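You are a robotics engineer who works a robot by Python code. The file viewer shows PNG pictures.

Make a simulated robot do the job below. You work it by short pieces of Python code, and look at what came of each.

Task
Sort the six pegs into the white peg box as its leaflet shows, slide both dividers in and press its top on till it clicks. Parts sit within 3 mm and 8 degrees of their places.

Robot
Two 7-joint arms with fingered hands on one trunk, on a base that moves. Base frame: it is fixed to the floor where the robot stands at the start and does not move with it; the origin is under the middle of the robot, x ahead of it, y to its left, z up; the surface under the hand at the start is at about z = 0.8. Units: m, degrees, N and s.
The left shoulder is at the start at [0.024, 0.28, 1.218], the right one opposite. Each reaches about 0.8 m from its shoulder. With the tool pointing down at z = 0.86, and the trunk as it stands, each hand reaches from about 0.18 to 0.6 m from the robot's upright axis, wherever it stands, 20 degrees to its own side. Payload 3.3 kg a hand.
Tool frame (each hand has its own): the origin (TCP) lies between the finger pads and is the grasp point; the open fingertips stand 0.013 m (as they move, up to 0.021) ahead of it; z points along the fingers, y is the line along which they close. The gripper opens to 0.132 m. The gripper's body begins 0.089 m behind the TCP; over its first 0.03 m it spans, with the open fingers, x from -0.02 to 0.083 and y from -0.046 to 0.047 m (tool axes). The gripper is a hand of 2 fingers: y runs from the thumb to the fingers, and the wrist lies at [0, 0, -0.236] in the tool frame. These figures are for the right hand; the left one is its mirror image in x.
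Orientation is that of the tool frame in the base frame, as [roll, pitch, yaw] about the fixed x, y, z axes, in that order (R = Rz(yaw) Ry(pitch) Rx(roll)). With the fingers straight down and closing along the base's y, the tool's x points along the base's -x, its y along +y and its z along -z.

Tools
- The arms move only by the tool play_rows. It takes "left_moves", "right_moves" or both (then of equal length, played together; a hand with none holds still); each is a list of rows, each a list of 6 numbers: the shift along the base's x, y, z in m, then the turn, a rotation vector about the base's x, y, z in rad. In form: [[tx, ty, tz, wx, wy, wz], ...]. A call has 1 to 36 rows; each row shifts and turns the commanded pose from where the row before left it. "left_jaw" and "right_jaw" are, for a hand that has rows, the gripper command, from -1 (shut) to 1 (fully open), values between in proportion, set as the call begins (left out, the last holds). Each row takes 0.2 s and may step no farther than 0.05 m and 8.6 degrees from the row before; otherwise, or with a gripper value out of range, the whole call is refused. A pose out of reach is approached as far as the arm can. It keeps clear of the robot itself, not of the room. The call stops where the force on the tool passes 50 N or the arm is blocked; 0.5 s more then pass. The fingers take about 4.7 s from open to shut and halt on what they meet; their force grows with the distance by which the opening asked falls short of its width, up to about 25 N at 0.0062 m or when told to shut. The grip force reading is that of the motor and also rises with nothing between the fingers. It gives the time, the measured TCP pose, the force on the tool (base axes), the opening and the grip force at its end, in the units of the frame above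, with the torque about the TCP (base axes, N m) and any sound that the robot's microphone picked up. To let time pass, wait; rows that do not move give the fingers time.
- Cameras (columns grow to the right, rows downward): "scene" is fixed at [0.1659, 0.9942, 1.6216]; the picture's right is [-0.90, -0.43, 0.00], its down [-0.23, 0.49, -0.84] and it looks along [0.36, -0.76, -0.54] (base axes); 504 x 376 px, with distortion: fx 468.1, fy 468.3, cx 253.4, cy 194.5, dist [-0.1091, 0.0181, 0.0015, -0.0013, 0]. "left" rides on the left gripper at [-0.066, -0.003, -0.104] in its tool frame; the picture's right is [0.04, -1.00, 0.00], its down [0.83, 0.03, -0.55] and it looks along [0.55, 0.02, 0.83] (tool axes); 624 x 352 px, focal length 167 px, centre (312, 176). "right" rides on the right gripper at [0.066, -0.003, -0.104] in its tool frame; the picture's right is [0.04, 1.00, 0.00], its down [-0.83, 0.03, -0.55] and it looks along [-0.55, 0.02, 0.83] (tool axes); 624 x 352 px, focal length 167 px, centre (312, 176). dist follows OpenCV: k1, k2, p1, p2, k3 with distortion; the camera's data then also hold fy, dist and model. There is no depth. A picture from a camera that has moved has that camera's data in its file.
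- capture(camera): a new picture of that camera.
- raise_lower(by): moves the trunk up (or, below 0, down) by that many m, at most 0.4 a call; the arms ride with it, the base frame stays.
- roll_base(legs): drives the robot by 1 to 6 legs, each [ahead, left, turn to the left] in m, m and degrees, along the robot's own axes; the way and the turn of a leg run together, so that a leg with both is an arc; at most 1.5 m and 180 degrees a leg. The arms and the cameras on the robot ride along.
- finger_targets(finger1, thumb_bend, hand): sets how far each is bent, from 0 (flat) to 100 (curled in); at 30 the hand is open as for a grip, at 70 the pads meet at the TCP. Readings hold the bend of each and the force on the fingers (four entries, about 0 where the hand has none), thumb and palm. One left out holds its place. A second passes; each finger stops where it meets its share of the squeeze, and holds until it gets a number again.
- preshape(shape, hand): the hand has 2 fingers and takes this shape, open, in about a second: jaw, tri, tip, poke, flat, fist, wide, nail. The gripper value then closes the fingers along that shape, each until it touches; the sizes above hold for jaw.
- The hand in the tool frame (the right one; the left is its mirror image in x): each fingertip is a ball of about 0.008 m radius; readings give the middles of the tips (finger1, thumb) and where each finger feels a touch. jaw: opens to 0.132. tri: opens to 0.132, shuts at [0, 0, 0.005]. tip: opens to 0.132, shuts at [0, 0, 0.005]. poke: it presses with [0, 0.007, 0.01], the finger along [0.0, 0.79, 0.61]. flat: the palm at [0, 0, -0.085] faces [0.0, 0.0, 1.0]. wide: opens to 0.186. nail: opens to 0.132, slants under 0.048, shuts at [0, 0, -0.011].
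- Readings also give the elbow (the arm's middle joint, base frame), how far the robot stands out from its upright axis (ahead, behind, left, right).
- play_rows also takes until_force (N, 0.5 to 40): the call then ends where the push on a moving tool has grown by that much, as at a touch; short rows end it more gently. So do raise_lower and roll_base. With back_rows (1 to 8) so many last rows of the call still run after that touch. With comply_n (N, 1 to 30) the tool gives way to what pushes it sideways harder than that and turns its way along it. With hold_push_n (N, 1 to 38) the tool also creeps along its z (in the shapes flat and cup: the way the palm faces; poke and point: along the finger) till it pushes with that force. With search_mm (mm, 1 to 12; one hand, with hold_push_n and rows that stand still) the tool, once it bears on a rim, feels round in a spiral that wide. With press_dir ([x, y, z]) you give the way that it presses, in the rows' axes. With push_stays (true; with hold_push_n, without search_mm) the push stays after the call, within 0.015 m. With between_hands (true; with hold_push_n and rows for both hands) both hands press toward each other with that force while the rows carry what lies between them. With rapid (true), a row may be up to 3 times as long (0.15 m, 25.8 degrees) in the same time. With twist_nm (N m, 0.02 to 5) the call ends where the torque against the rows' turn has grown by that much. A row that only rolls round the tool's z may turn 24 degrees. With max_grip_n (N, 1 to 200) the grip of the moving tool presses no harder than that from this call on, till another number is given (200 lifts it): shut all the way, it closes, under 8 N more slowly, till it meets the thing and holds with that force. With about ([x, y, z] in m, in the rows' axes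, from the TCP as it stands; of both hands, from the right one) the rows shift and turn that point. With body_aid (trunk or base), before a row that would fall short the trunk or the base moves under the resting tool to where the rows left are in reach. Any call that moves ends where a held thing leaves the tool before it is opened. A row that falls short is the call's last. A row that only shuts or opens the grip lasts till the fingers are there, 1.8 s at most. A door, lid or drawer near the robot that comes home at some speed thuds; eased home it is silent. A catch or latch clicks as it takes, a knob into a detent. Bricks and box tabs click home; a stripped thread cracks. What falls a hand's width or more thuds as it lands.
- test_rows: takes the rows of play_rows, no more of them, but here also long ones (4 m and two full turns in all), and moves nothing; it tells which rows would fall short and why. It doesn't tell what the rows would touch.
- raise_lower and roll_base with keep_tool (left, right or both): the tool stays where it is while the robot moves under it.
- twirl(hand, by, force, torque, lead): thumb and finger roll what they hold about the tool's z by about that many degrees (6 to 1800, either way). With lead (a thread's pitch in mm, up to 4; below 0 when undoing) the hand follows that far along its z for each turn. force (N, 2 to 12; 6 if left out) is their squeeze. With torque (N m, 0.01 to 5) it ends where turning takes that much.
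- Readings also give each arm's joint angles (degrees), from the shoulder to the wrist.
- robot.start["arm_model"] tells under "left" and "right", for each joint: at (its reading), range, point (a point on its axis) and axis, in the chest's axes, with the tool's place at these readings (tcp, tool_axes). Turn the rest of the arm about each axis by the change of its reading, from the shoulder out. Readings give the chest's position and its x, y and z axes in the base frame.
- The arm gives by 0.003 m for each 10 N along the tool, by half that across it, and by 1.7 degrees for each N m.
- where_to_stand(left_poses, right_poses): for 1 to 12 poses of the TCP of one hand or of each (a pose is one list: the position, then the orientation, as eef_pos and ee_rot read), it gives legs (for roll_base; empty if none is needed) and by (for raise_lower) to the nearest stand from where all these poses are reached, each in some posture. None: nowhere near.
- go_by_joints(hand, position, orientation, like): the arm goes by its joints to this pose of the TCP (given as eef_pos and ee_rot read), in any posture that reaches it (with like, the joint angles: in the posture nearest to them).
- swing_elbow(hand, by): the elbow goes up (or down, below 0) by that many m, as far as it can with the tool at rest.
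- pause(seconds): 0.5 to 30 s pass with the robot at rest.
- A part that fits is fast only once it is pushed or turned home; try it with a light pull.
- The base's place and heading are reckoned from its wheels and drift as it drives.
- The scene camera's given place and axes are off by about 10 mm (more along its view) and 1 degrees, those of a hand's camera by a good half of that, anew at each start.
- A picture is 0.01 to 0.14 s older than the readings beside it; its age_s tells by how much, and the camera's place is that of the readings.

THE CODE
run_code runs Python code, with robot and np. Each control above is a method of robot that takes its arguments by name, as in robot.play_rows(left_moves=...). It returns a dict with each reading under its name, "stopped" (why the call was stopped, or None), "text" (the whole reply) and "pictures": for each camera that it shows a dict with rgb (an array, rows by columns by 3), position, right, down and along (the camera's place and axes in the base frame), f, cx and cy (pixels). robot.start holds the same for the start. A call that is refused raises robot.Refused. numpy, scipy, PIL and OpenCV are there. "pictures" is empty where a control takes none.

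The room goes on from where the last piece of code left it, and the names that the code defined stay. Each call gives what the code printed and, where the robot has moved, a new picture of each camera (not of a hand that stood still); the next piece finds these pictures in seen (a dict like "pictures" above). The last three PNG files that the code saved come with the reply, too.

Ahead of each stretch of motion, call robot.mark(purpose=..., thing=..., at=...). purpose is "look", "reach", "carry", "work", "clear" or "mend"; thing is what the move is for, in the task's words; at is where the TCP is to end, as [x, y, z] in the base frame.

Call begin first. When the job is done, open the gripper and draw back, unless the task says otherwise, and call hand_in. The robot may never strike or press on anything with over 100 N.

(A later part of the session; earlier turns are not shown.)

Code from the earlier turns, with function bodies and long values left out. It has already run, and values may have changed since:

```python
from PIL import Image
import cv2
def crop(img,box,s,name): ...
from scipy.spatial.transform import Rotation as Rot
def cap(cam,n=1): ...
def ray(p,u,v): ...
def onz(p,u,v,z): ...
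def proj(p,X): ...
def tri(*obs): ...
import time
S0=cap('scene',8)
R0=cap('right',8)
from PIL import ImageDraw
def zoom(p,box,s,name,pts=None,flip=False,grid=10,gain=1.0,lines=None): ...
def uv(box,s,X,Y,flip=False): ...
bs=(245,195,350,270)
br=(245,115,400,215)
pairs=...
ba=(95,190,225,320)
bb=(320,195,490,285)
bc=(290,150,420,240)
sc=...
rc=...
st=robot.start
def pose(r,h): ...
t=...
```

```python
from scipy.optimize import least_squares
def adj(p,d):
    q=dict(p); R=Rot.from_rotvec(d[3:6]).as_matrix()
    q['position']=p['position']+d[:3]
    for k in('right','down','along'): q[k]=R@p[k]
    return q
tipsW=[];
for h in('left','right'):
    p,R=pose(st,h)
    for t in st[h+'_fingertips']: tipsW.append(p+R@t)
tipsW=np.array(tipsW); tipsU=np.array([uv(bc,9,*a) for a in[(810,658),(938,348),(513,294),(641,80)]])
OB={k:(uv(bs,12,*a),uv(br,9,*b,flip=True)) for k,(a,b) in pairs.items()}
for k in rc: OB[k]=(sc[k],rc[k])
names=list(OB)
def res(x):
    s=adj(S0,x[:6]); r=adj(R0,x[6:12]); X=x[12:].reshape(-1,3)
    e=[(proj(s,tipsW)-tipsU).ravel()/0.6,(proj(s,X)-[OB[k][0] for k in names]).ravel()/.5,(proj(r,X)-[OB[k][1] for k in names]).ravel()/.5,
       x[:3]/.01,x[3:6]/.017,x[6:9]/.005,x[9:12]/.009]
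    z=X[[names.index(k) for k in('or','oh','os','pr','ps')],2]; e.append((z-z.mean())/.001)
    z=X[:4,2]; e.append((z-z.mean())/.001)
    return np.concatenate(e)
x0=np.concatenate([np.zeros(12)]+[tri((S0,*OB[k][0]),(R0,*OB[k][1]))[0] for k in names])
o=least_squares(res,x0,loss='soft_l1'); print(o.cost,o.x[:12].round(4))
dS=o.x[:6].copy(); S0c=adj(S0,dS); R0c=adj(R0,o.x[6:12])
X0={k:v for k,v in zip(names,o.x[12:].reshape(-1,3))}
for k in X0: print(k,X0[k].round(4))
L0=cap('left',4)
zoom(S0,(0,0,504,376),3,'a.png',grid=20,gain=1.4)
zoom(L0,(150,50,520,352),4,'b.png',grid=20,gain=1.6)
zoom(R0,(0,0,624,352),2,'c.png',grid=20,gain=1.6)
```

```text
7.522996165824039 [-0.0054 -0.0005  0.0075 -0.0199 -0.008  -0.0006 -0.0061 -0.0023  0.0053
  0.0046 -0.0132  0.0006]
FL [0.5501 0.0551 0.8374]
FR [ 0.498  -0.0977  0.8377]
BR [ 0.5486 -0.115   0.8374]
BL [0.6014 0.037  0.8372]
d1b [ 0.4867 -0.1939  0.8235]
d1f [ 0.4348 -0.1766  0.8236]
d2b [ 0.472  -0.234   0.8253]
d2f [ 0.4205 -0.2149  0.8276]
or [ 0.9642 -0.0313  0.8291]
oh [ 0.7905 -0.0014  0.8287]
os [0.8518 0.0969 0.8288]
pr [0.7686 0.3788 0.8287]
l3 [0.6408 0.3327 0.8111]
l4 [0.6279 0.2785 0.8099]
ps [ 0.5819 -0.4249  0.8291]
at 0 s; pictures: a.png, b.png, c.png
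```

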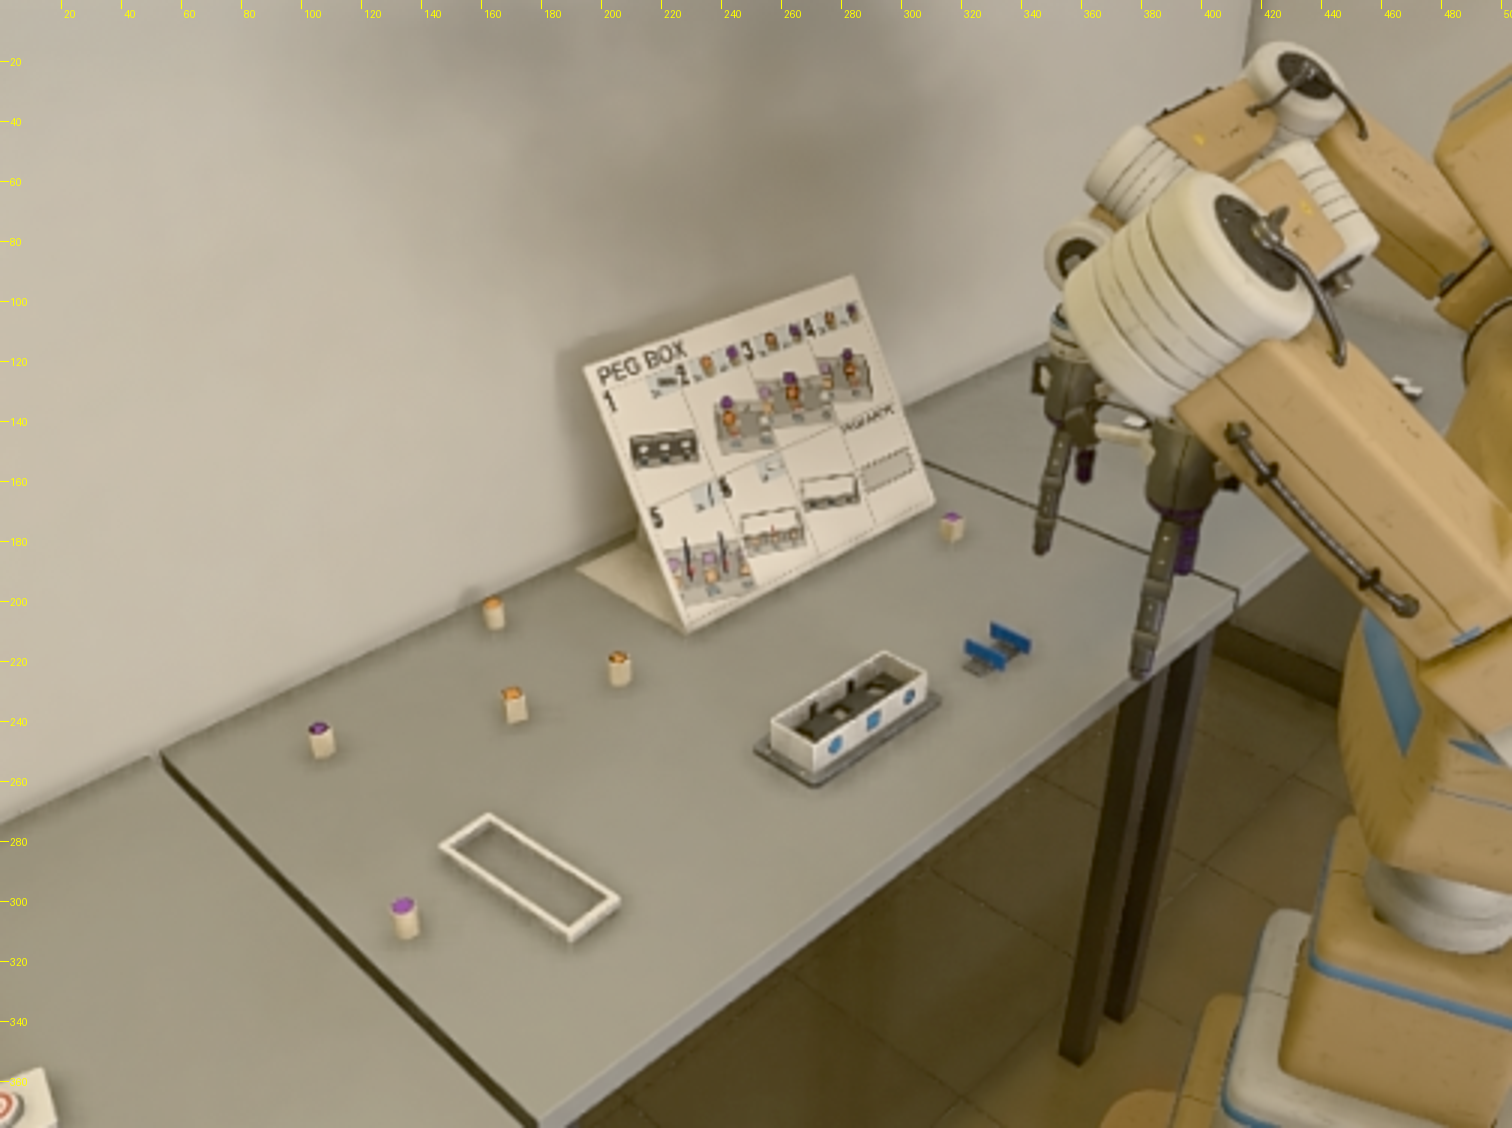

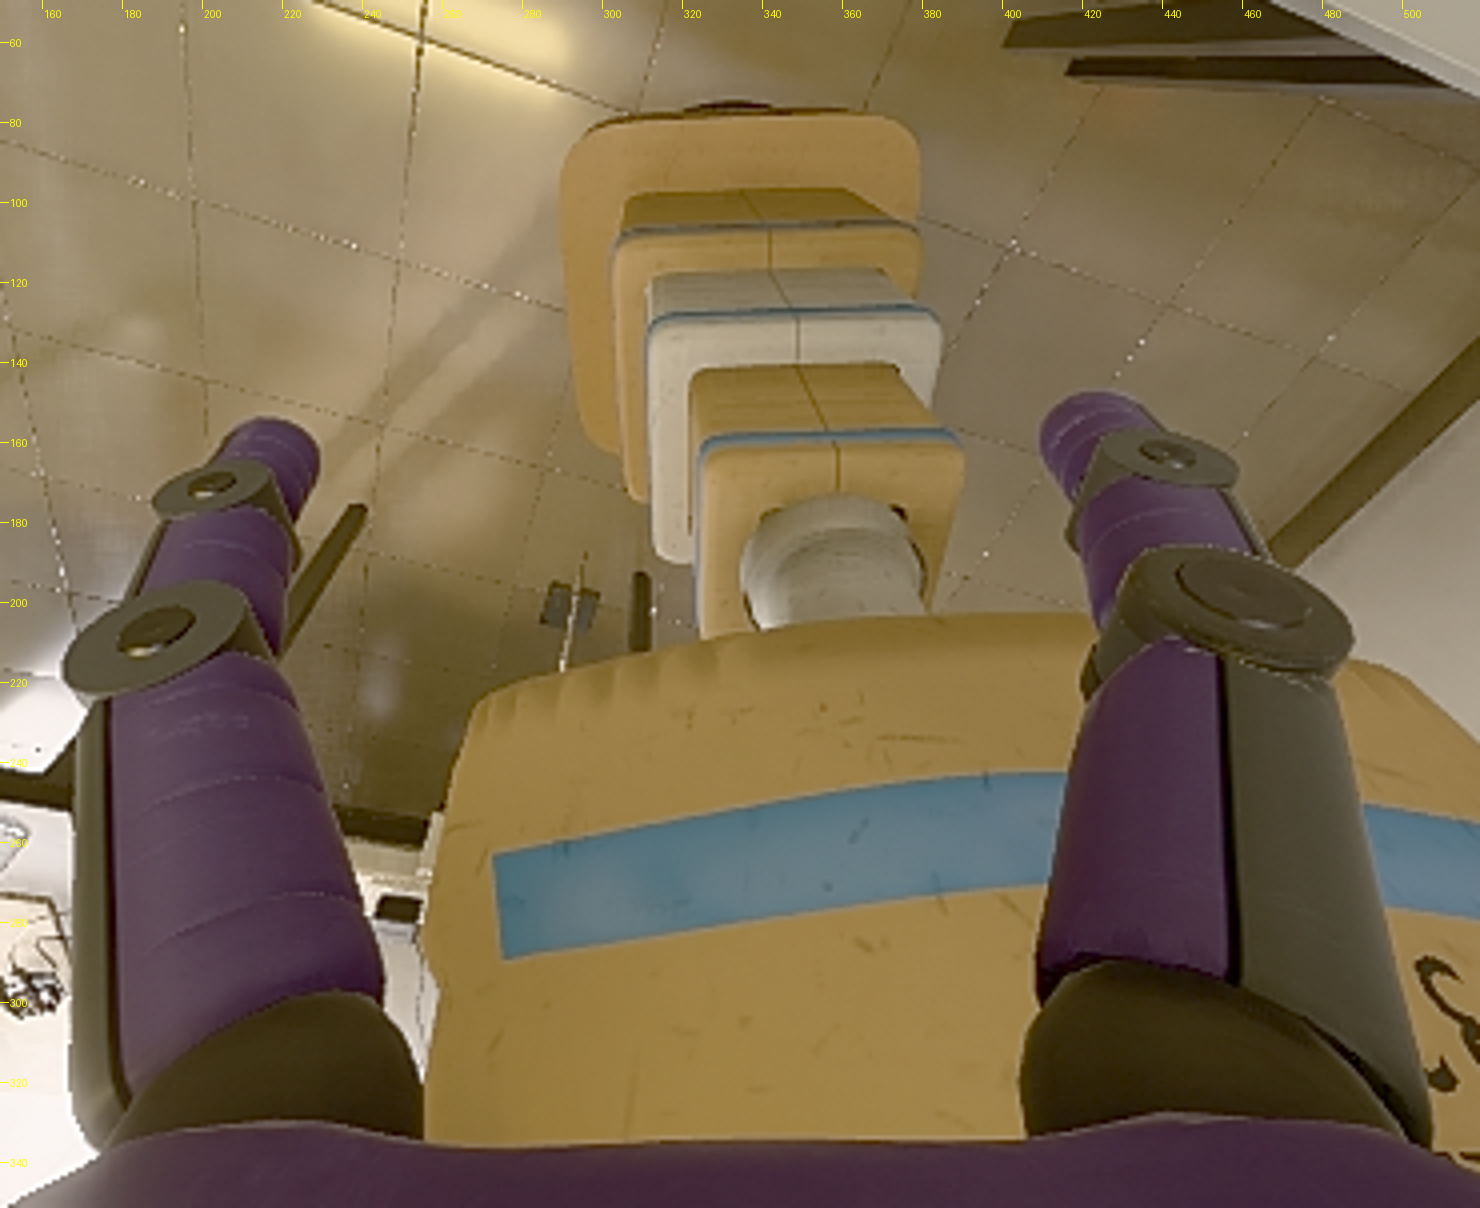

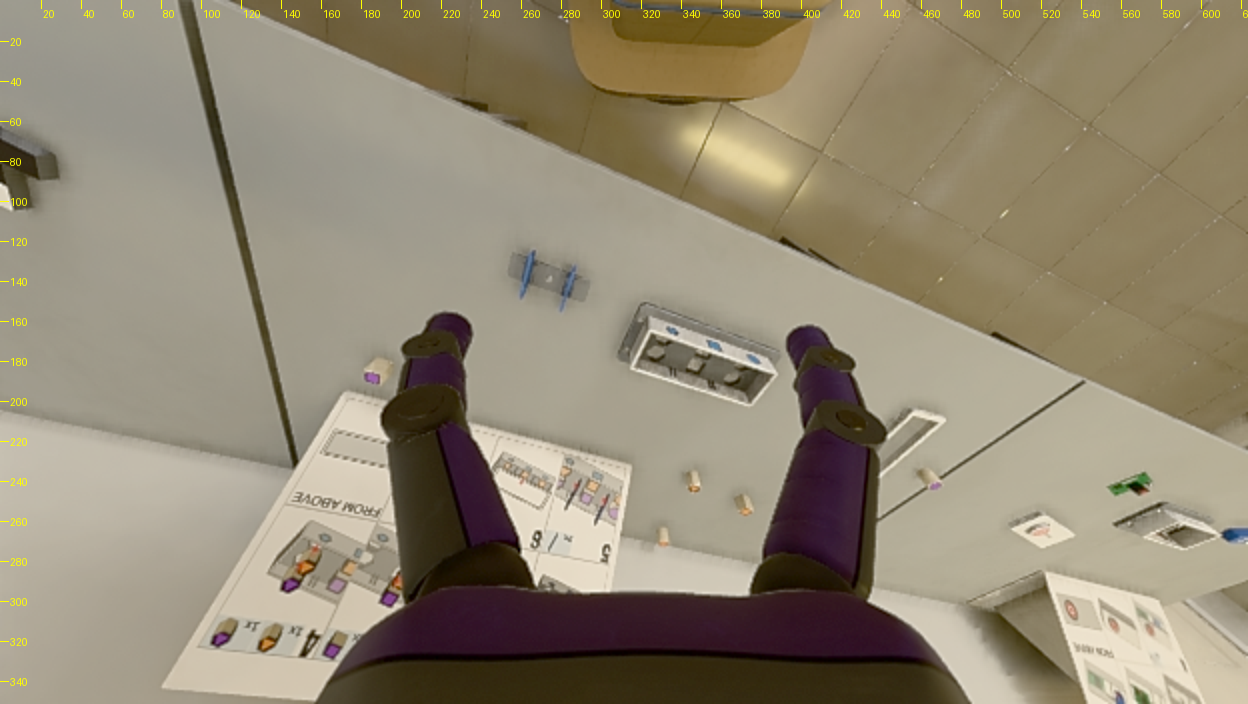

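```python
np.set_printoptions(suppress=True,precision=4,linewidth=160)
f=lambda X,Y,z:onz(S0c,X/3-.5,Y/3-.5,z)
E={'edgeL':f(540,1124,.8),'edgeR':f(1236,590,.8),'wallL':f(162,752,.8),'wallM':f(636,530,.8),'wallR':f(1030,352,.8),'leafL':f(688,632,.8),'leafR':f(934,503,.8),'leafback':f(576,568,.8),'leg':f(1078,1066,0)}
d=E['edgeL']-E['edgeR']; th=np.degrees(np.arctan2(d[1],d[0]))-90; print(th)
def Rz(a): return Rot.from_euler('z',a,degrees=True).as_matrix()
X0['ph']=onz(S0c,*sc['ph'],.829)
for k in('l1','l2'): X0[k]=onz(S0c,*sc[k],.8105)
E['leafTR']=tri((S0c,853/3-.5,275/3-.5),(R0c,80.5,343.5))[0]
E['leafTL']=f(583,366,E['leafTR'][2])
for k,v in {**E,**X0}.items(): print(k,v.round(3),(Rz(-th)@v).round(3))
# trunk
fl=lambda X,Y:uv((150,50,520,352),4,X,Y)
print('top column front-left corner',tri((S0c,1310/3,955/3),(L0,*fl(702,447))))
print('white col',tri((S0c,1222/3,1108/3),(L0,*fl(650,325))))
print('blue stripe',tri((S0c,1408/3,755/3),(L0,*fl(494,855))),tri((S0c,1421/3,712/3),(L0,*fl(503,958))))
print('base front',onz(L0,*fl(730,103),.05),onz(L0,*fl(730,112),.2),onz(L0,*fl(562,170),.2),onz(L0,*fl(920,160),.2))
```

```text
-18.89569232263473
edgeL [0.57 0.49 0.8 ] [0.38  0.648 0.8  ]
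edgeR [ 0.246 -0.456  0.8  ] [ 0.38  -0.351  0.8  ]
wallL [1.129 0.294 0.8  ] [0.973 0.644 0.8  ]
wallM [ 0.931 -0.282  0.8  ] [0.973 0.035 0.8  ]
wallR [ 0.659 -1.048  0.8  ] [ 0.963 -0.778  0.8  ]
leafL [ 0.77  -0.111  0.8  ] [0.764 0.144 0.8  ]
leafR [ 0.629 -0.503  0.8  ] [ 0.758 -0.273  0.8  ]
leafback [ 0.949 -0.174  0.8  ] [0.955 0.143 0.8  ]
leg [ 0.317 -0.41  -0.   ] [ 0.433 -0.285 -0.   ]
leafTR [ 0.763 -0.539  1.065] [ 0.896 -0.263  1.065]
leafTL [ 0.909 -0.155  1.065] [0.91  0.148 1.065]
FL [0.55  0.055 0.837] [0.503 0.23  0.837]
FR [ 0.498 -0.098  0.838] [0.503 0.069 0.838]
BR [ 0.549 -0.115  0.837] [0.556 0.069 0.837]
BL [0.601 0.037 0.837] [0.557 0.23  0.837]
d1b [ 0.487 -0.194  0.824] [ 0.523 -0.026  0.824]
d1f [ 0.435 -0.177  0.824] [ 0.469 -0.026  0.824]
d2b [ 0.472 -0.234  0.825] [ 0.522 -0.068  0.825]
d2f [ 0.42  -0.215  0.828] [ 0.467 -0.067  0.828]
or [ 0.964 -0.031  0.829] [0.922 0.283 0.829]
oh [ 0.79  -0.001  0.829] [0.748 0.255 0.829]
os [0.852 0.097 0.829] [0.774 0.368 0.829]
pr [0.769 0.379 0.829] [0.605 0.607 0.829]
l3 [0.641 0.333 0.811] [0.499 0.522 0.811]
l4 [0.628 0.279 0.81 ] [0.504 0.467 0.81 ]
ps [ 0.582 -0.425  0.829] [ 0.688 -0.214  0.829]
ph [0.986 0.224 0.829] [0.861 0.531 0.829]
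l1 [0.784 0.238 0.81 ] [0.665 0.479 0.81 ]
l2 [0.799 0.292 0.811] [0.661 0.535 0.811]
top column front-left corner (array([0.0957, 0.0872, 0.7918]), [0.0016973160000084565, 0.001697316000008478])
white col (array([0.1287, 0.1225, 0.624 ]), [0.0007237565788006243, 0.0007237565788007112])
blue stripe (array([0.0799, 0.1821, 1.0703]), [0.002104241272170704, 0.0021042412721705363]) (array([0.0782, 0.1741, 1.1019]), [5.174740242404852e-05, 5.1747402424339984e-05])
base front [ 0.2662 -0.0018  0.05  ] [0.2636 0.0132 0.2   ] [0.2053 0.2381 0.2   ] [ 0.1974 -0.2426  0.2   ]
at 0 s; pictures: none, as the robot has not moved
```

```python
AM=robot.start['arm_model']
def fk(h,q):
    m=AM[h]; R=np.eye(3); t=np.zeros(3); pts=[]
    for i in range(7):
        a=np.array(m['axis'][i]); a=a/np.linalg.norm(a); p=np.array(m['point'][i])
        pts.append(R@p+t)
        Ri=cv2.Rodrigues(a*np.radians(q[i]-m['at'][i]))[0]
        t=R@(p-Ri@p)+t; R=R@Ri
    return R@np.array(m['tcp'])+t, R@np.array(m['tool_axes']).T, np.array(pts)
def ik(h,p,R,q0=None,marg=2):
    m=AM[h]; rg=np.array(m['range']); q0=np.array(m['at'] if q0 is None else q0)
    q0=np.clip(q0,rg[:,0]+marg+.1,rg[:,1]-marg-.1)
    def r(q):
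        a,B,_=fk(h,q); return np.concatenate([(a-p)*1000,Rot.from_matrix(B@R.T).as_rotvec()*200,(q-q0)*.003])
    o=least_squares(r,q0,bounds=(rg[:,0]+marg,rg[:,1]-marg),max_nfev=60)
    return o.x,np.linalg.norm(o.fun[:6])
RD=np.diag([-1.,1,-1])
def Ry(a): return Rot.from_euler('y',a,degrees=True).as_matrix()
def TR(yaw,tilt=0,flip=False):
    # yaw: heading of the forward direction; tilt: fingers point forward by that much
    return Rz(yaw)@Ry(-tilt)@RD@(Rz(180) if flip else np.eye(3))
def eul(R): return Rot.from_matrix(R).as_euler('xyz',degrees=True)
def W(u,v,z): return Rz(th)@np.array([u,v,z])
for h in('left','right'):
    q=list(AM[h]['at'])
    for e in(2,10,20,30,40,60,144):
        q[3]=e; P_=fk(h,q)[2]; print(h,e,np.linalg.norm(P_[5]-P_[1]).round(3),end='; ')
    print()
for tilt in(0,20,30):
    r=robot.where_to_stand(left_poses=[list(W(.922,.283,.83))+list(eul(TR(th,tilt)))]); print(tilt,r['text'])
r=robot.where_to_stand(left_poses=[list(W(.922,.283,.83))+list(eul(TR(th,30))),list(W(.53,.2,.84))+list(eul(TR(th,30))),list(W(.605,.607,.83))+list(eul(TR(th,0))),list(W(.861,.531,.83))+list(eul(TR(th,20)))],right_poses=[list(W(.688,-.214,.83))+list(eul(TR(th,20))),list(W(.53,.15,.84))+list(eul(TR(th,0)))]); print(r['text'])
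for x in(.5,.55,.6,.65,.7,.8):
    r=robot.test_rows(left_moves=[[x-.2578,.28-.1184,.84-1.1,0,0,0]]); print(x,r['text'])
```

```text
left 2 0.509; left 10 0.511; left 20 0.51; left 30 0.506; left 40 0.498; left 60 0.471; left 144 0.233; 
right 2 0.514; right 10 0.516; right 20 0.515; right 30 0.511; right 40 0.503; right 60 0.475; right 144 0.233; 
0 legs: [[0.3, 0.0, 0.0], [0.0, 0.0, -60.0]]
by: -0.1
20 legs: [[0.225, -0.075, 0.0], [0.0, 0.0, -60.0]]
by: 0.0
30 legs: [[0.3, 0.0, 0.0], [0.0, 0.0, -30.0]]
by: -0.1
legs: None
by: None
0.5 every row is in reach
left fingertips at the last pose, as now bent (base frame): [[0.499, 0.354, 0.837], [0.499, 0.205, 0.837]]
0.55 left hand would fall short: row 1 (row 1: joint 3 at its end (1 is at the shoulder); short by 0.013 m and 0.0 degrees; another posture of the arm reaches the last pose; with body_aid the robot looks for a place from which the rows are in reach)
left fingertips at the last pose, as now bent (base frame): [[0.549, 0.354, 0.837], [0.549, 0.205, 0.837]]
0.6 left hand would fall short: row 1 (row 1: joint 3 at its end (1 is at the shoulder); short by 0.076 m and 0.0 degrees; the last pose is in reach with the trunk moved by -0.15 m; with body_aid the robot looks for a place from which the rows are in reach)
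left fingertips at the last pose, as now bent (base frame): [[0.599, 0.354, 0.837], [0.599, 0.205, 0.837]]
0.65 left hand would fall short: row 1 (row 1: joint 3 at its end (1 is at the shoulder); short by 0.134 m and 0.0 degrees; no clear posture reaches the last pose from here; it does with the base 0.1 m ahead and 0.0 to the left and the trunk moved by -0.15; with body_aid the robot looks for a place from which the rows are in reach)
left fingertips at the last pose, as now bent (base frame): [[0.649, 0.354, 0.837], [0.649, 0.205, 0.837]]
0.7 left hand would fall short: row 1 (row 1: joint 3 at its end (1 is at the shoulder); short by 0.192 m and 0.0 degrees; no clear posture reaches the last pose from here; it does with the base 0.2 m ahead and 0.0 to the left; with body_aid the robot looks for a place from which the rows are in reach)
left fingertips at the last pose, as now bent (base frame): [[0.699, 0.354, 0.837], [0.699, 0.205, 0.837]]
0.8 left hand would fall short: row 1 (row 1: joint 3 at its end (1 is at the shoulder); short by 0.301 m and 0.0 degrees; no clear posture reaches the last pose from here; it does with the base 0.3 m ahead and 0.0 to the left; with body_aid the robot looks for a place from which the rows are in reach)
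left fingertips at the last pose, as now bent (base frame): [[0.799, 0.354, 0.837], [0.799, 0.205, 0.837]]
at 0 s; pictures: scene
```

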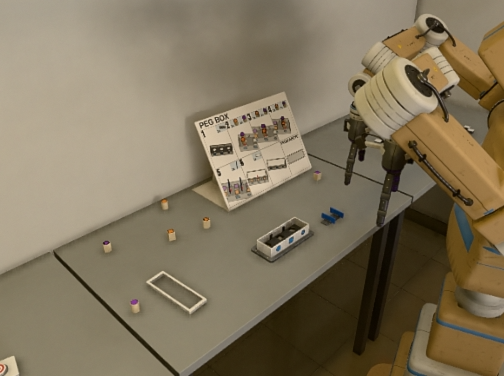

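```python
import re
for z in(.84,.74,.64):
  for x in(.56,.58,.6,.62,.64,.68):
    r=robot.test_rows(left_moves=[[x-.2578,.28-.1184,z-1.1,0,0,0]]); print(z,x,r['text'].split('degrees;')[-1].split('; with body')[0])
for x in(.5,.55,.58,.6,.62,.64):
    r=robot.where_to_stand(left_poses=[[x,.28,.84,180,0,180]]); print(x,r['text'].replace('\n',' '))
```

```text
0.84 0.56  another posture of the arm reaches the last pose
0.84 0.58  the last pose is in reach with the trunk moved by -0.05 m
0.84 0.6  the last pose is in reach with the trunk moved by -0.15 m
0.84 0.62  no clear posture reaches the last pose from here; it does with the base 0.1 m ahead and 0.0 to the left; it does with the tool turned by [0.0, -30.0, 0.0] degrees about the base axes
0.84 0.64  no clear posture reaches the last pose from here; it does with the base 0.1 m ahead and 0.0 to the left and the trunk moved by -0.15
0.84 0.68  no clear posture reaches the last pose from here; it does with the base 0.2 m ahead and 0.0 to the left
0.74 0.56  the last pose is in reach with the trunk moved by -0.05 m
0.74 0.58  the last pose is in reach with the trunk moved by -0.15 m
0.74 0.6  the last pose is in reach with the trunk moved by -0.2 m
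0.74 0.62  the last pose is in reach with the trunk moved by -0.3 m
0.74 0.64  no clear posture reaches the last pose from here; it does with the base 0.1 m ahead and 0.0 to the left and the trunk moved by -0.15
0.74 0.68  no clear posture reaches the last pose from here; it does with the base 0.2 m ahead and 0.0 to the left
0.64 0.56  the last pose is in reach with the trunk moved by -0.25 m
0.64 0.58  the last pose is in reach with the trunk moved by -0.3 m
0.64 0.6  the last pose is in reach with the trunk moved by -0.25 m
0.64 0.62  the last pose is in reach with the trunk moved by -0.3 m
0.64 0.64  the last pose is in reach with the trunk moved by -0.4 m
0.64 0.68  no clear posture reaches the last pose from here; it does with the base 0.1 m ahead and 0.0 to the left and the trunk moved by -0.3
0.5 legs: [[0.075, 0.0, 0.0]] by: 0.0
0.55 legs: [[0.075, 0.0, 0.0]] by: -0.1
0.58 legs: [[0.15, 0.0, 0.0]] by: 0.0
0.6 legs: [[0.15, 0.0, 0.0]] by: 0.0
0.62 legs: [[0.15, 0.0, 0.0]] by: -0.1
0.64 legs: [[0.225, 0.0, 0.0]] by: 0.0
at 0 s; pictures: scene
```

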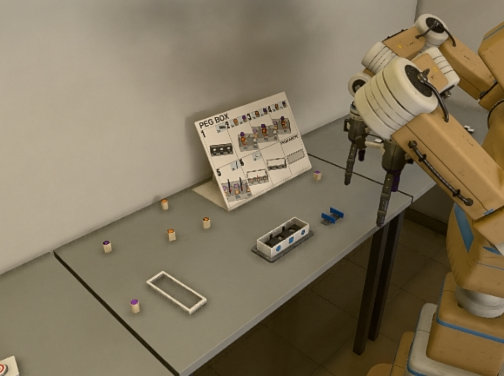

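```python
def seq_rows(h,poses,r0=None):
    p,R=pose(r0 or robot.start,h); rows=[]
    for q,Q in poses:
        rows.append(list(q-p)+list(Rot.from_matrix(Q@R.T).as_rotvec())); p,R=q,Q
    return rows
def emul(stand,h,L):
    u0,v0,hd,d=stand
    ps=[(Rz(-hd)@np.array([u-u0,v-v0,z+d])-[.12*d,0,0],TR(y-hd,t,fl_)) for u,v,z,y,t,fl_ in L]
    return robot.test_rows(**{h+'_moves':seq_rows(h,ps)})['text'].split('\n')[0][:330]
def pp(a,b,y,t,yb=0):
    return [(*a,.89,y,t,0),(*a,.83,y,t,0),(*a,.89,y,t,0),(*b,.89,yb,t,0),(*b,.84,yb,t,0),(*b,.89,yb,t,0)]
LA=pp((.922,.283),(.518,.203),-5,30)+pp((.605,.607),(.542,.203),10,0)+pp((.774,.368),(.518,.15),-10,0)
LB=pp((.748,.255),(.518,.097),0,0)+pp((.861,.531),(.542,.097),0,20)+pp((.582,.5),(.53,.15),5,0,-90)
RA=pp((.688,-.214),(.542,.15),-10,0)+pp((.495,-.026),(.53,.177),0,0)+pp((.495,-.068),(.53,.123),0,0)
for stand in[(.205,.13,-15,.1),(.205,.13,-15,.05),(.205,.13,-15,0),(.205,.15,-8,.1)]:
    print(stand)
    for h,L in(('left',LA),('left',LB),('right',RA)): print('  ',emul(stand,h,L))
print('chest mid',onz(L0,*fl(1060,772),1.0703))
```

```text
(0.205, 0.13, -15, 0.1)
   left hand would fall short: row 4, 5, 6, 7, 8, 9, 10 (row 4: joint 4 at its end (1 is at the shoulder); short by 0.066 m and 1.0 degrees; another posture of the arm reaches the last pose; with body_aid the robot looks for a place from which the rows are in reach)
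   left hand would fall short: row 13, 14, 15 (row 13: joint 3, 4 at its end (1 is at the shoulder); short by 0.214 m and 11.0 degrees; another posture of the arm reaches the last pose; with body_aid the robot looks for a place from which the rows are in reach)
   right hand would fall short: row 1, 2, 3, 4, 5, 6, 7, 10, 11, 12, 13, 16, 17, 18 (row 1: joint 3 at its end (1 is at the shoulder); short by 0.01 m and 0.0 degrees; no clear posture reaches the last pose from here; it does with the base 0.071 m ahead and 0.071 to the left; it does with the tool turned by [14.0, 4.0, 0.0] degrees
(0.205, 0.13, -15, 0.05)
   left hand would fall short: row 4, 5, 6, 7, 8, 9, 10 (row 4: the arm would meet the robot's body; short by 0.036 m and 0.0 degrees; another posture of the arm reaches the last pose; with body_aid the robot looks for a place from which the rows are in reach)
   every row is in reach
   right hand would fall short: row 1, 2, 3, 4, 5, 6, 7, 10, 11, 12, 13, 16, 17, 18 (row 1: joint 3 at its end (1 is at the shoulder); short by 0.011 m and 0.0 degrees; no clear posture reaches the last pose from here; it does with the base 0.071 m ahead and 0.071 to the left; it does with the tool turned by [14.0, 4.0, 0.0] degree
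(0.205, 0.13, -15, 0)
   left hand would fall short: row 4, 5, 6, 7, 8, 9, 10 (row 4: the arm would meet the robot's body; short by 0.023 m and 0.0 degrees; another posture of the arm reaches the last pose; with body_aid the robot looks for a place from which the rows are in reach)
   every row is in reach
   right hand would fall short: row 1, 2, 3, 4, 5, 6, 7, 10, 11, 12, 13, 16, 17, 18 (row 1: joint 3 at its end (1 is at the shoulder); short by 0.021 m and 0.0 degrees; no clear posture reaches the last pose from here; it does with the base 0.0 m ahead and 0.1 to the left; it does with the tool turned by [14.0, 4.0, 0.0] degrees ab
(0.205, 0.15, -8, 0.1)
   left hand would fall short: row 4, 5, 6, 7, 8, 9, 10 (row 4: the arm would meet the robot's body; short by 0.034 m and 0.0 degrees; another posture of the arm reaches the last pose; with body_aid the robot looks for a place from which the rows are in reach)
   left hand would fall short: row 10, 11, 12 (row 10: the arm would meet the robot's body; short by 0.023 m and 0.0 degrees; another posture of the arm reaches the last pose; with body_aid the robot looks for a place from which the rows are in reach)
   right hand would fall short: row 4, 5, 6, 10, 11, 12 (row 4: the arm would meet the robot's body; short by 0.037 m and 1.0 degrees; another posture of the arm reaches the last pose; with body_aid the robot looks for a place from which the rows are in reach)
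chest mid [ 0.1251 -0.0103  1.0703]
at 0 s; pictures: scene
```

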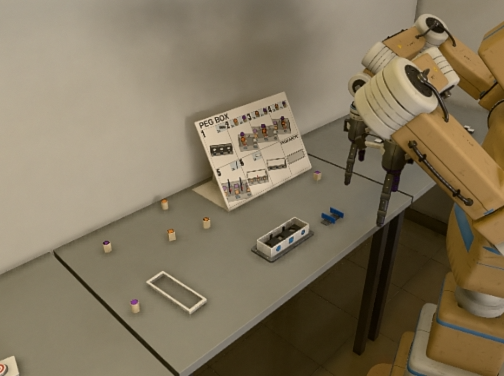

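```python
def short(t):
    if t.startswith('every'): return 'OK'
    m=re.search(r'row ([\d, ]+) \(row \d+: (.*?); short by ([\d.]+)',t)
    return (m.group(1).replace(' ','')+' '+m.group(2)[:22]+' '+m.group(3)) if m else t[:90]
def ppn(a,b,y,t,yb=0):
    return [(.62,.3,.95,-95,0,0)]+[(*x[:5],1) for x in pp(a,b,y,t,yb)]
def ppn2(a,b,y,t,yb=0):
    return [(.62,.3,.95,75,0,0)]+[(*x[:5],1) for x in pp(a,b,y,t,yb)]
t=time.time()
for stand in[(.21,.13,-15,.03),(.21,.17,-15,.03),(.21,.2,-20,.0),(.21,.15,-20,.0),(.22,.17,-12,.03)]:
    print(stand)
    print('  far25',short(emul(stand,'left',pp((.922,.283),(.518,.203),-8,25,-5))))
    print('  near20',short(emul(stand,'left',ppn((.922,.283),(.518,.203),-8,20,-5))),'|',short(emul(stand,'left',ppn2((.922,.283),(.518,.203),-8,20,-5))))
    print('  ph15',short(emul(stand,'left',pp((.774,.368),(.518,.15),-10,0)+pp((.748,.255),(.518,.097),0,0)+pp((.861,.531),(.542,.097),0,15))))
    print('  R15',short(emul(stand,'right',pp((.688,-.214),(.542,.15),-10,15)+pp((.495,-.026),(.53,.177),0,15))))
    print('  Ldiv',short(emul(stand,'left',pp((.495,-.026),(.53,.177),0,0)+pp((.495,-.068),(.53,.123),0,0))))
print(time.time()-t)
```

```text
(0.21, 0.13, -15, 0.03)
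  far25 4,5,6 the arm would meet the 0.017
  near20 1,2,3,4,5,6,7 joint 3, 7 at its end  0.009 | 3,4 joint 3 at its end (1  0.06
  ph15 OK
  R15 4,5,6,7,10,11,12 the arm would meet the 0.086
  Ldiv 1,2,3,4,7,8,9,10 the arm would meet the 0.078
(0.21, 0.17, -15, 0.03)
  far25 4,6 the arm would meet the 0.009
  near20 2,3,4,5,6,7 joint 3, 7 at its end  0.305 | 2,3,4 joint 3 at its end (1  0.015
  ph15 OK
  R15 4,5,6,7,10,11,12 the arm would meet the 0.047
  Ldiv 1,2,3,4,7,8,9,10 the arm would meet the 0.119
(0.21, 0.2, -20, 0.0)
  far25 OK
  near20 2,3,4,5,6,7 joint 3, 7 at its end  0.292 | 3,4 joint 3 at its end (1  0.06
  ph15 OK
  R15 4,5,6,7,10,11,12 the arm would meet the 0.041
  Ldiv 1,2,3,4,7,8,9,10 the arm would meet the 0.129
(0.21, 0.15, -20, 0.0)
  far25 4,5,6 the arm would meet the 0.013
  near20 2,3,4,5,6,7 joint 3, 7 at its end  0.309 | OK
  ph15 OK
  R15 4,5,6,7,10,11,12 the arm would meet the 0.095
  Ldiv 1,2,3,4,7,8,9,10 the arm would meet the 0.073
(0.22, 0.17, -12, 0.03)
  far25 2,4,5,6 joint 3 at its end (1  0.011
  near20 2,3,4,5,6,7 joint 3, 7 at its end  0.303 | 2,3,4 joint 3 at its end (1  0.021
  ph15 16,17,18 the arm would meet the 0.012
  R15 4,5,6,10,11,12 the arm would meet the 0.04
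  Ldiv 1,2,3,4,7,8,9,10 the arm would meet the 0.145
35.32495069503784
at 0 s; pictures: scene
```

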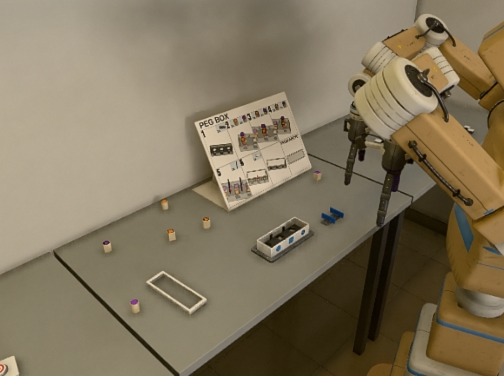

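```python
for d in(0,-.08):
  for tilt in(0,):
    print('d',d,'tilt',tilt)
    for x in(.30,.33,.36,.40):
        row=[]
        for y in(-.06,-.03,0,.03,.06):
            ps=[(np.array([x,y,z+d]),TR(0,tilt)) for z in(.89,.835)]
            t=robot.test_rows(right_moves=seq_rows('right',ps))['text']
            row.append(short(t)[-5:])
        print('R',x,row)
        row=[]
        for y in(.06,.03,0,-.03,-.06):
            ps=[(np.array([x,y,z+d]),TR(0,tilt)) for z in(.89,.835)]
            t=robot.test_rows(left_moves=seq_rows('left',ps))['text']
            row.append(short(t)[-5:])
        print('L',x,row)
```

```text
d 0 tilt 0
R 0.3 ['OK', 'OK', 'OK', '0.016', '0.053']
L 0.3 ['OK', 'OK', 'OK', '0.022', '0.069']
R 0.33 ['OK', 'OK', 'OK', '0.018', '0.056']
L 0.33 ['OK', 'OK', 'OK', '0.021', ' 0.07']
R 0.36 ['OK', 'OK', 'OK', '0.024', '0.062']
L 0.36 ['OK', 'OK', 'OK', '0.033', '0.072']
R 0.4 ['OK', 'OK', '0.018', '0.041', '0.077']
L 0.4 ['OK', 'OK', ' 0.01', '0.049', '0.089']
d -0.08 tilt 0
R 0.3 ['OK', 'OK', 'OK', '0.033', '0.072']
L 0.3 ['OK', 'OK', 'OK', '0.045', '0.084']
R 0.33 ['OK', 'OK', 'OK', '0.035', '0.073']
L 0.33 ['OK', 'OK', 'OK', '0.046', '0.087']
R 0.36 ['OK', 'OK', '0.024', '0.043', '0.083']
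L 0.36 ['OK', 'OK', '0.037', '0.048', '0.088']
R 0.4 ['OK', 'OK', '0.016', '0.057', '0.098']
L 0.4 ['OK', 'OK', '0.021', '0.067', '0.104']
at 0 s; pictures: scene
```

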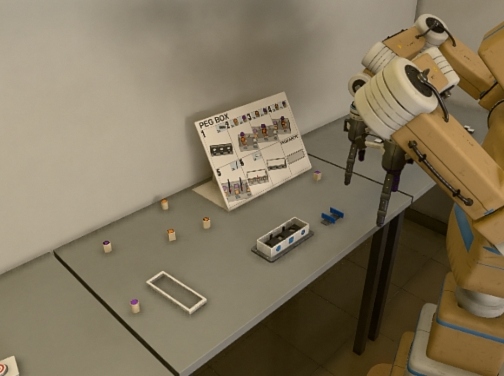

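```python
for stand in[(.21,.2,-20),(.2,.2,-22),(.2,.22,-26),(.19,.2,-26),(.19,.23,-32)]:
    print(stand)
    for tilt in(26,30):
        print('  pick',tilt,[short(emul(stand+(d,),'left',pp((.922,.283),(.518,.203),-12,tilt,0)[:3]))[-18:] for d in(0,.05)],
          'place',[short(emul(stand+(d,),'left',pp((.922,.283),(.518,.203),-12,tilt,0)[3:]))[-18:] for d in(0,-.1,-.2)])
```

```text
(0.21, 0.2, -20)
  pick 26 ['OK', 'OK'] place ['uld meet the 0.009', 'OK', 'OK']
  pick 30 ['OK', 'OK'] place ['uld meet the 0.058', 'uld meet the 0.052', 'OK']
(0.2, 0.2, -22)
  pick 26 ['OK', 'OK'] place ['OK', 'OK', 'OK']
  pick 30 ['OK', 'OK'] place ['uld meet the 0.043', 'uld meet the 0.034', 'OK']
(0.2, 0.22, -26)
  pick 26 ['OK', 'OK'] place ['OK', 'OK', 'OK']
  pick 30 ['OK', 'OK'] place ['uld meet the 0.042', 'uld meet the 0.043', 'OK']
(0.19, 0.2, -26)
  pick 26 ['OK', 'OK'] place ['OK', 'OK', 'OK']
  pick 30 ['OK', 'OK'] place ['uld meet the 0.033', 'OK', 'OK']
(0.19, 0.23, -32)
  pick 26 ['OK', 'OK'] place ['OK', 'OK', 'OK']
  pick 30 ['OK', 'OK'] place ['uld meet the 0.022', 'uld meet the 0.008', 'OK']
at 0 s; pictures: scene
```

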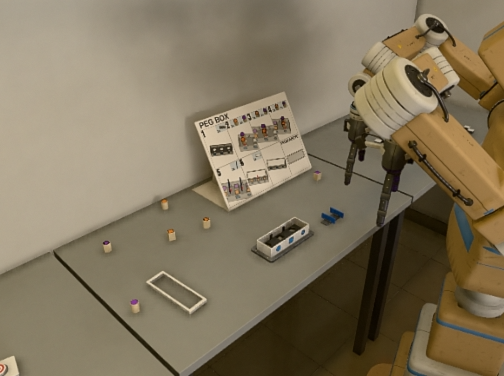

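```python
def leg_to(x,y,hd,cur):
    dx=Rz(-cur[2])@np.array([x-cur[0],y-cur[1],0]); a=hd-cur[2]
    k=np.sinc(np.radians(a/2)/np.pi)
    v=Rz(-a/2)@dx/k
    return [float(v[0]),float(v[1]),float(a)]
g=W(.195,.205,0); leg=leg_to(g[0],g[1],th-24,st['robot x, y, heading']); print(g,leg)
robot.mark(purpose='reach',thing='orange round peg',at=[float(a) for a in W(.477,.204,1.1)])
last=robot.roll_base(legs=[leg]); print(last['text'])
```

```text
[0.2509 0.1308 0.    ] [0.191334994251554, 0.2144243415314299, -42.79569232263473]
t: 2.8
left_eef_pos: [0.5214, 0.0364, 1.1004]
left_ee_rot: [179.9, -0.2, 137.3]
left_ft_force: [0.4, -0.4, -0.2]
left_wrist_torque: [0.02, -0.01, 0.01]
left_grip_width: 0.1318
left_grip_force: 0.0
left_shape: jaw
left_bend: [30.0, 30.0]
left_finger forces: [0.0, 0.0, 0.0, 0.0, 0.0, 0.1]
left_fingertips: [[-0.0006, 0.074, 0.0057], [-0.0001, -0.0749, 0.0051]]
left_joint angles: [131.4, 15.9, -86.7, 122.8, -78.6, 39.9, -67.6]
left_elbow: [0.6557, 0.2031, 1.4036]
right_eef_pos: [0.4513, -0.2308, 1.0366]
right_ee_rot: [-179.9, -0.2, 137.2]
right_ft_force: [0.3, 0.7, -0.2]
right_wrist_torque: [0.0, -0.03, 0.0]
right_grip_width: 0.1319
right_grip_force: 0.1
right_shape: jaw
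right_bend: [30.0, 30.0]
right_finger forces: [0.1, 0.1, 0.0, 0.0, 0.1, 0.1]
right_fingertips: [[0.0007, 0.0744, 0.0048], [0.0002, -0.0736, 0.0045]]
right_joint angles: [123.8, 10.1, -109.8, 94.4, -74.1, 30.9, 83.1]
right_elbow: [0.2474, -0.2831, 1.3685]
trunk travel left (down, up): [-0.499, 0.262]
robot x, y, heading: [0.25, 0.128, -42.6]
stands out: [0.432, 0.305, 0.392, 0.366]
chest position: [0.2585, 0.1203, 1.2174]
chest axes: [[0.734, -0.6787, -0.0237], [0.6789, 0.7342, -0.0002], [0.0176, -0.0159, 0.9997]]
at 3 s; pictures: scene, right, left
```

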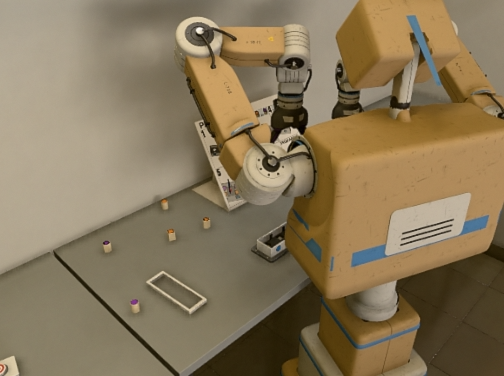

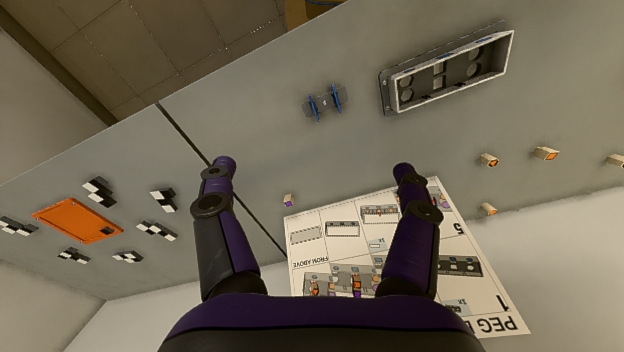

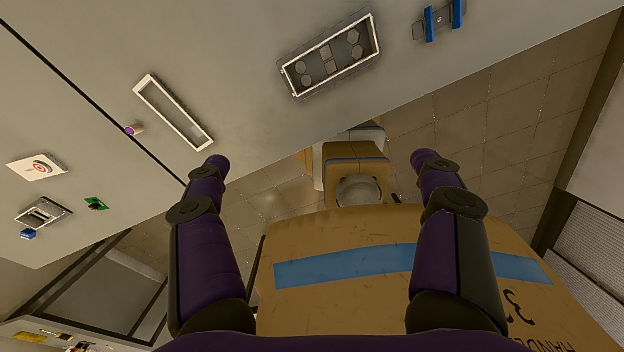

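```python
V={}
STAND=1
def view(name,cam,n=8):
    p=cap(cam,n); p['cam']=cam; p['stand']=STAND
    if cam!='scene':
        p['tcp'],p['R']=pose(last,cam); p['tips']=np.array(last[cam+'_fingertips'])
    V[name]=p; return p
R0['cam']='right';R0['stand']=0;R0['tcp'],R0['R']=pose(st,'right');V['R0']=R0
S0['cam']='scene';V['S0']=S0
L1=view('L1','left',12);R1=view('R1','right',12)
for p in(L1,R1):
    print(p['R'].T@(p['position']-p['tcp']),[p['R'].T@p[k] for k in('right','down','along')],p['sd'])
zoom(L1,(270,0,395,108),10,'a.png',gain=1.5)
zoom(R1,(370,15,525,122),9,'b.png',flip=True,gain=1.4)
zoom(R1,(275,135,624,345),4,'c.png',flip=True,grid=20)
```

```text
[-0.0658 -0.0028 -0.1046] [array([ 0.0404, -0.9992, -0.0034]), array([ 0.8331,  0.0357, -0.5519]), array([0.5516, 0.0195, 0.8339])] 2.9717112
[ 0.0651 -0.0042 -0.1033] [array([ 0.0416,  0.9992, -0.0008]), array([-0.8331,  0.0343, -0.552 ]), array([-0.5515,  0.0236,  0.8338])] 2.7012188
at 3 s; pictures: a.png, b.png, c.png
```

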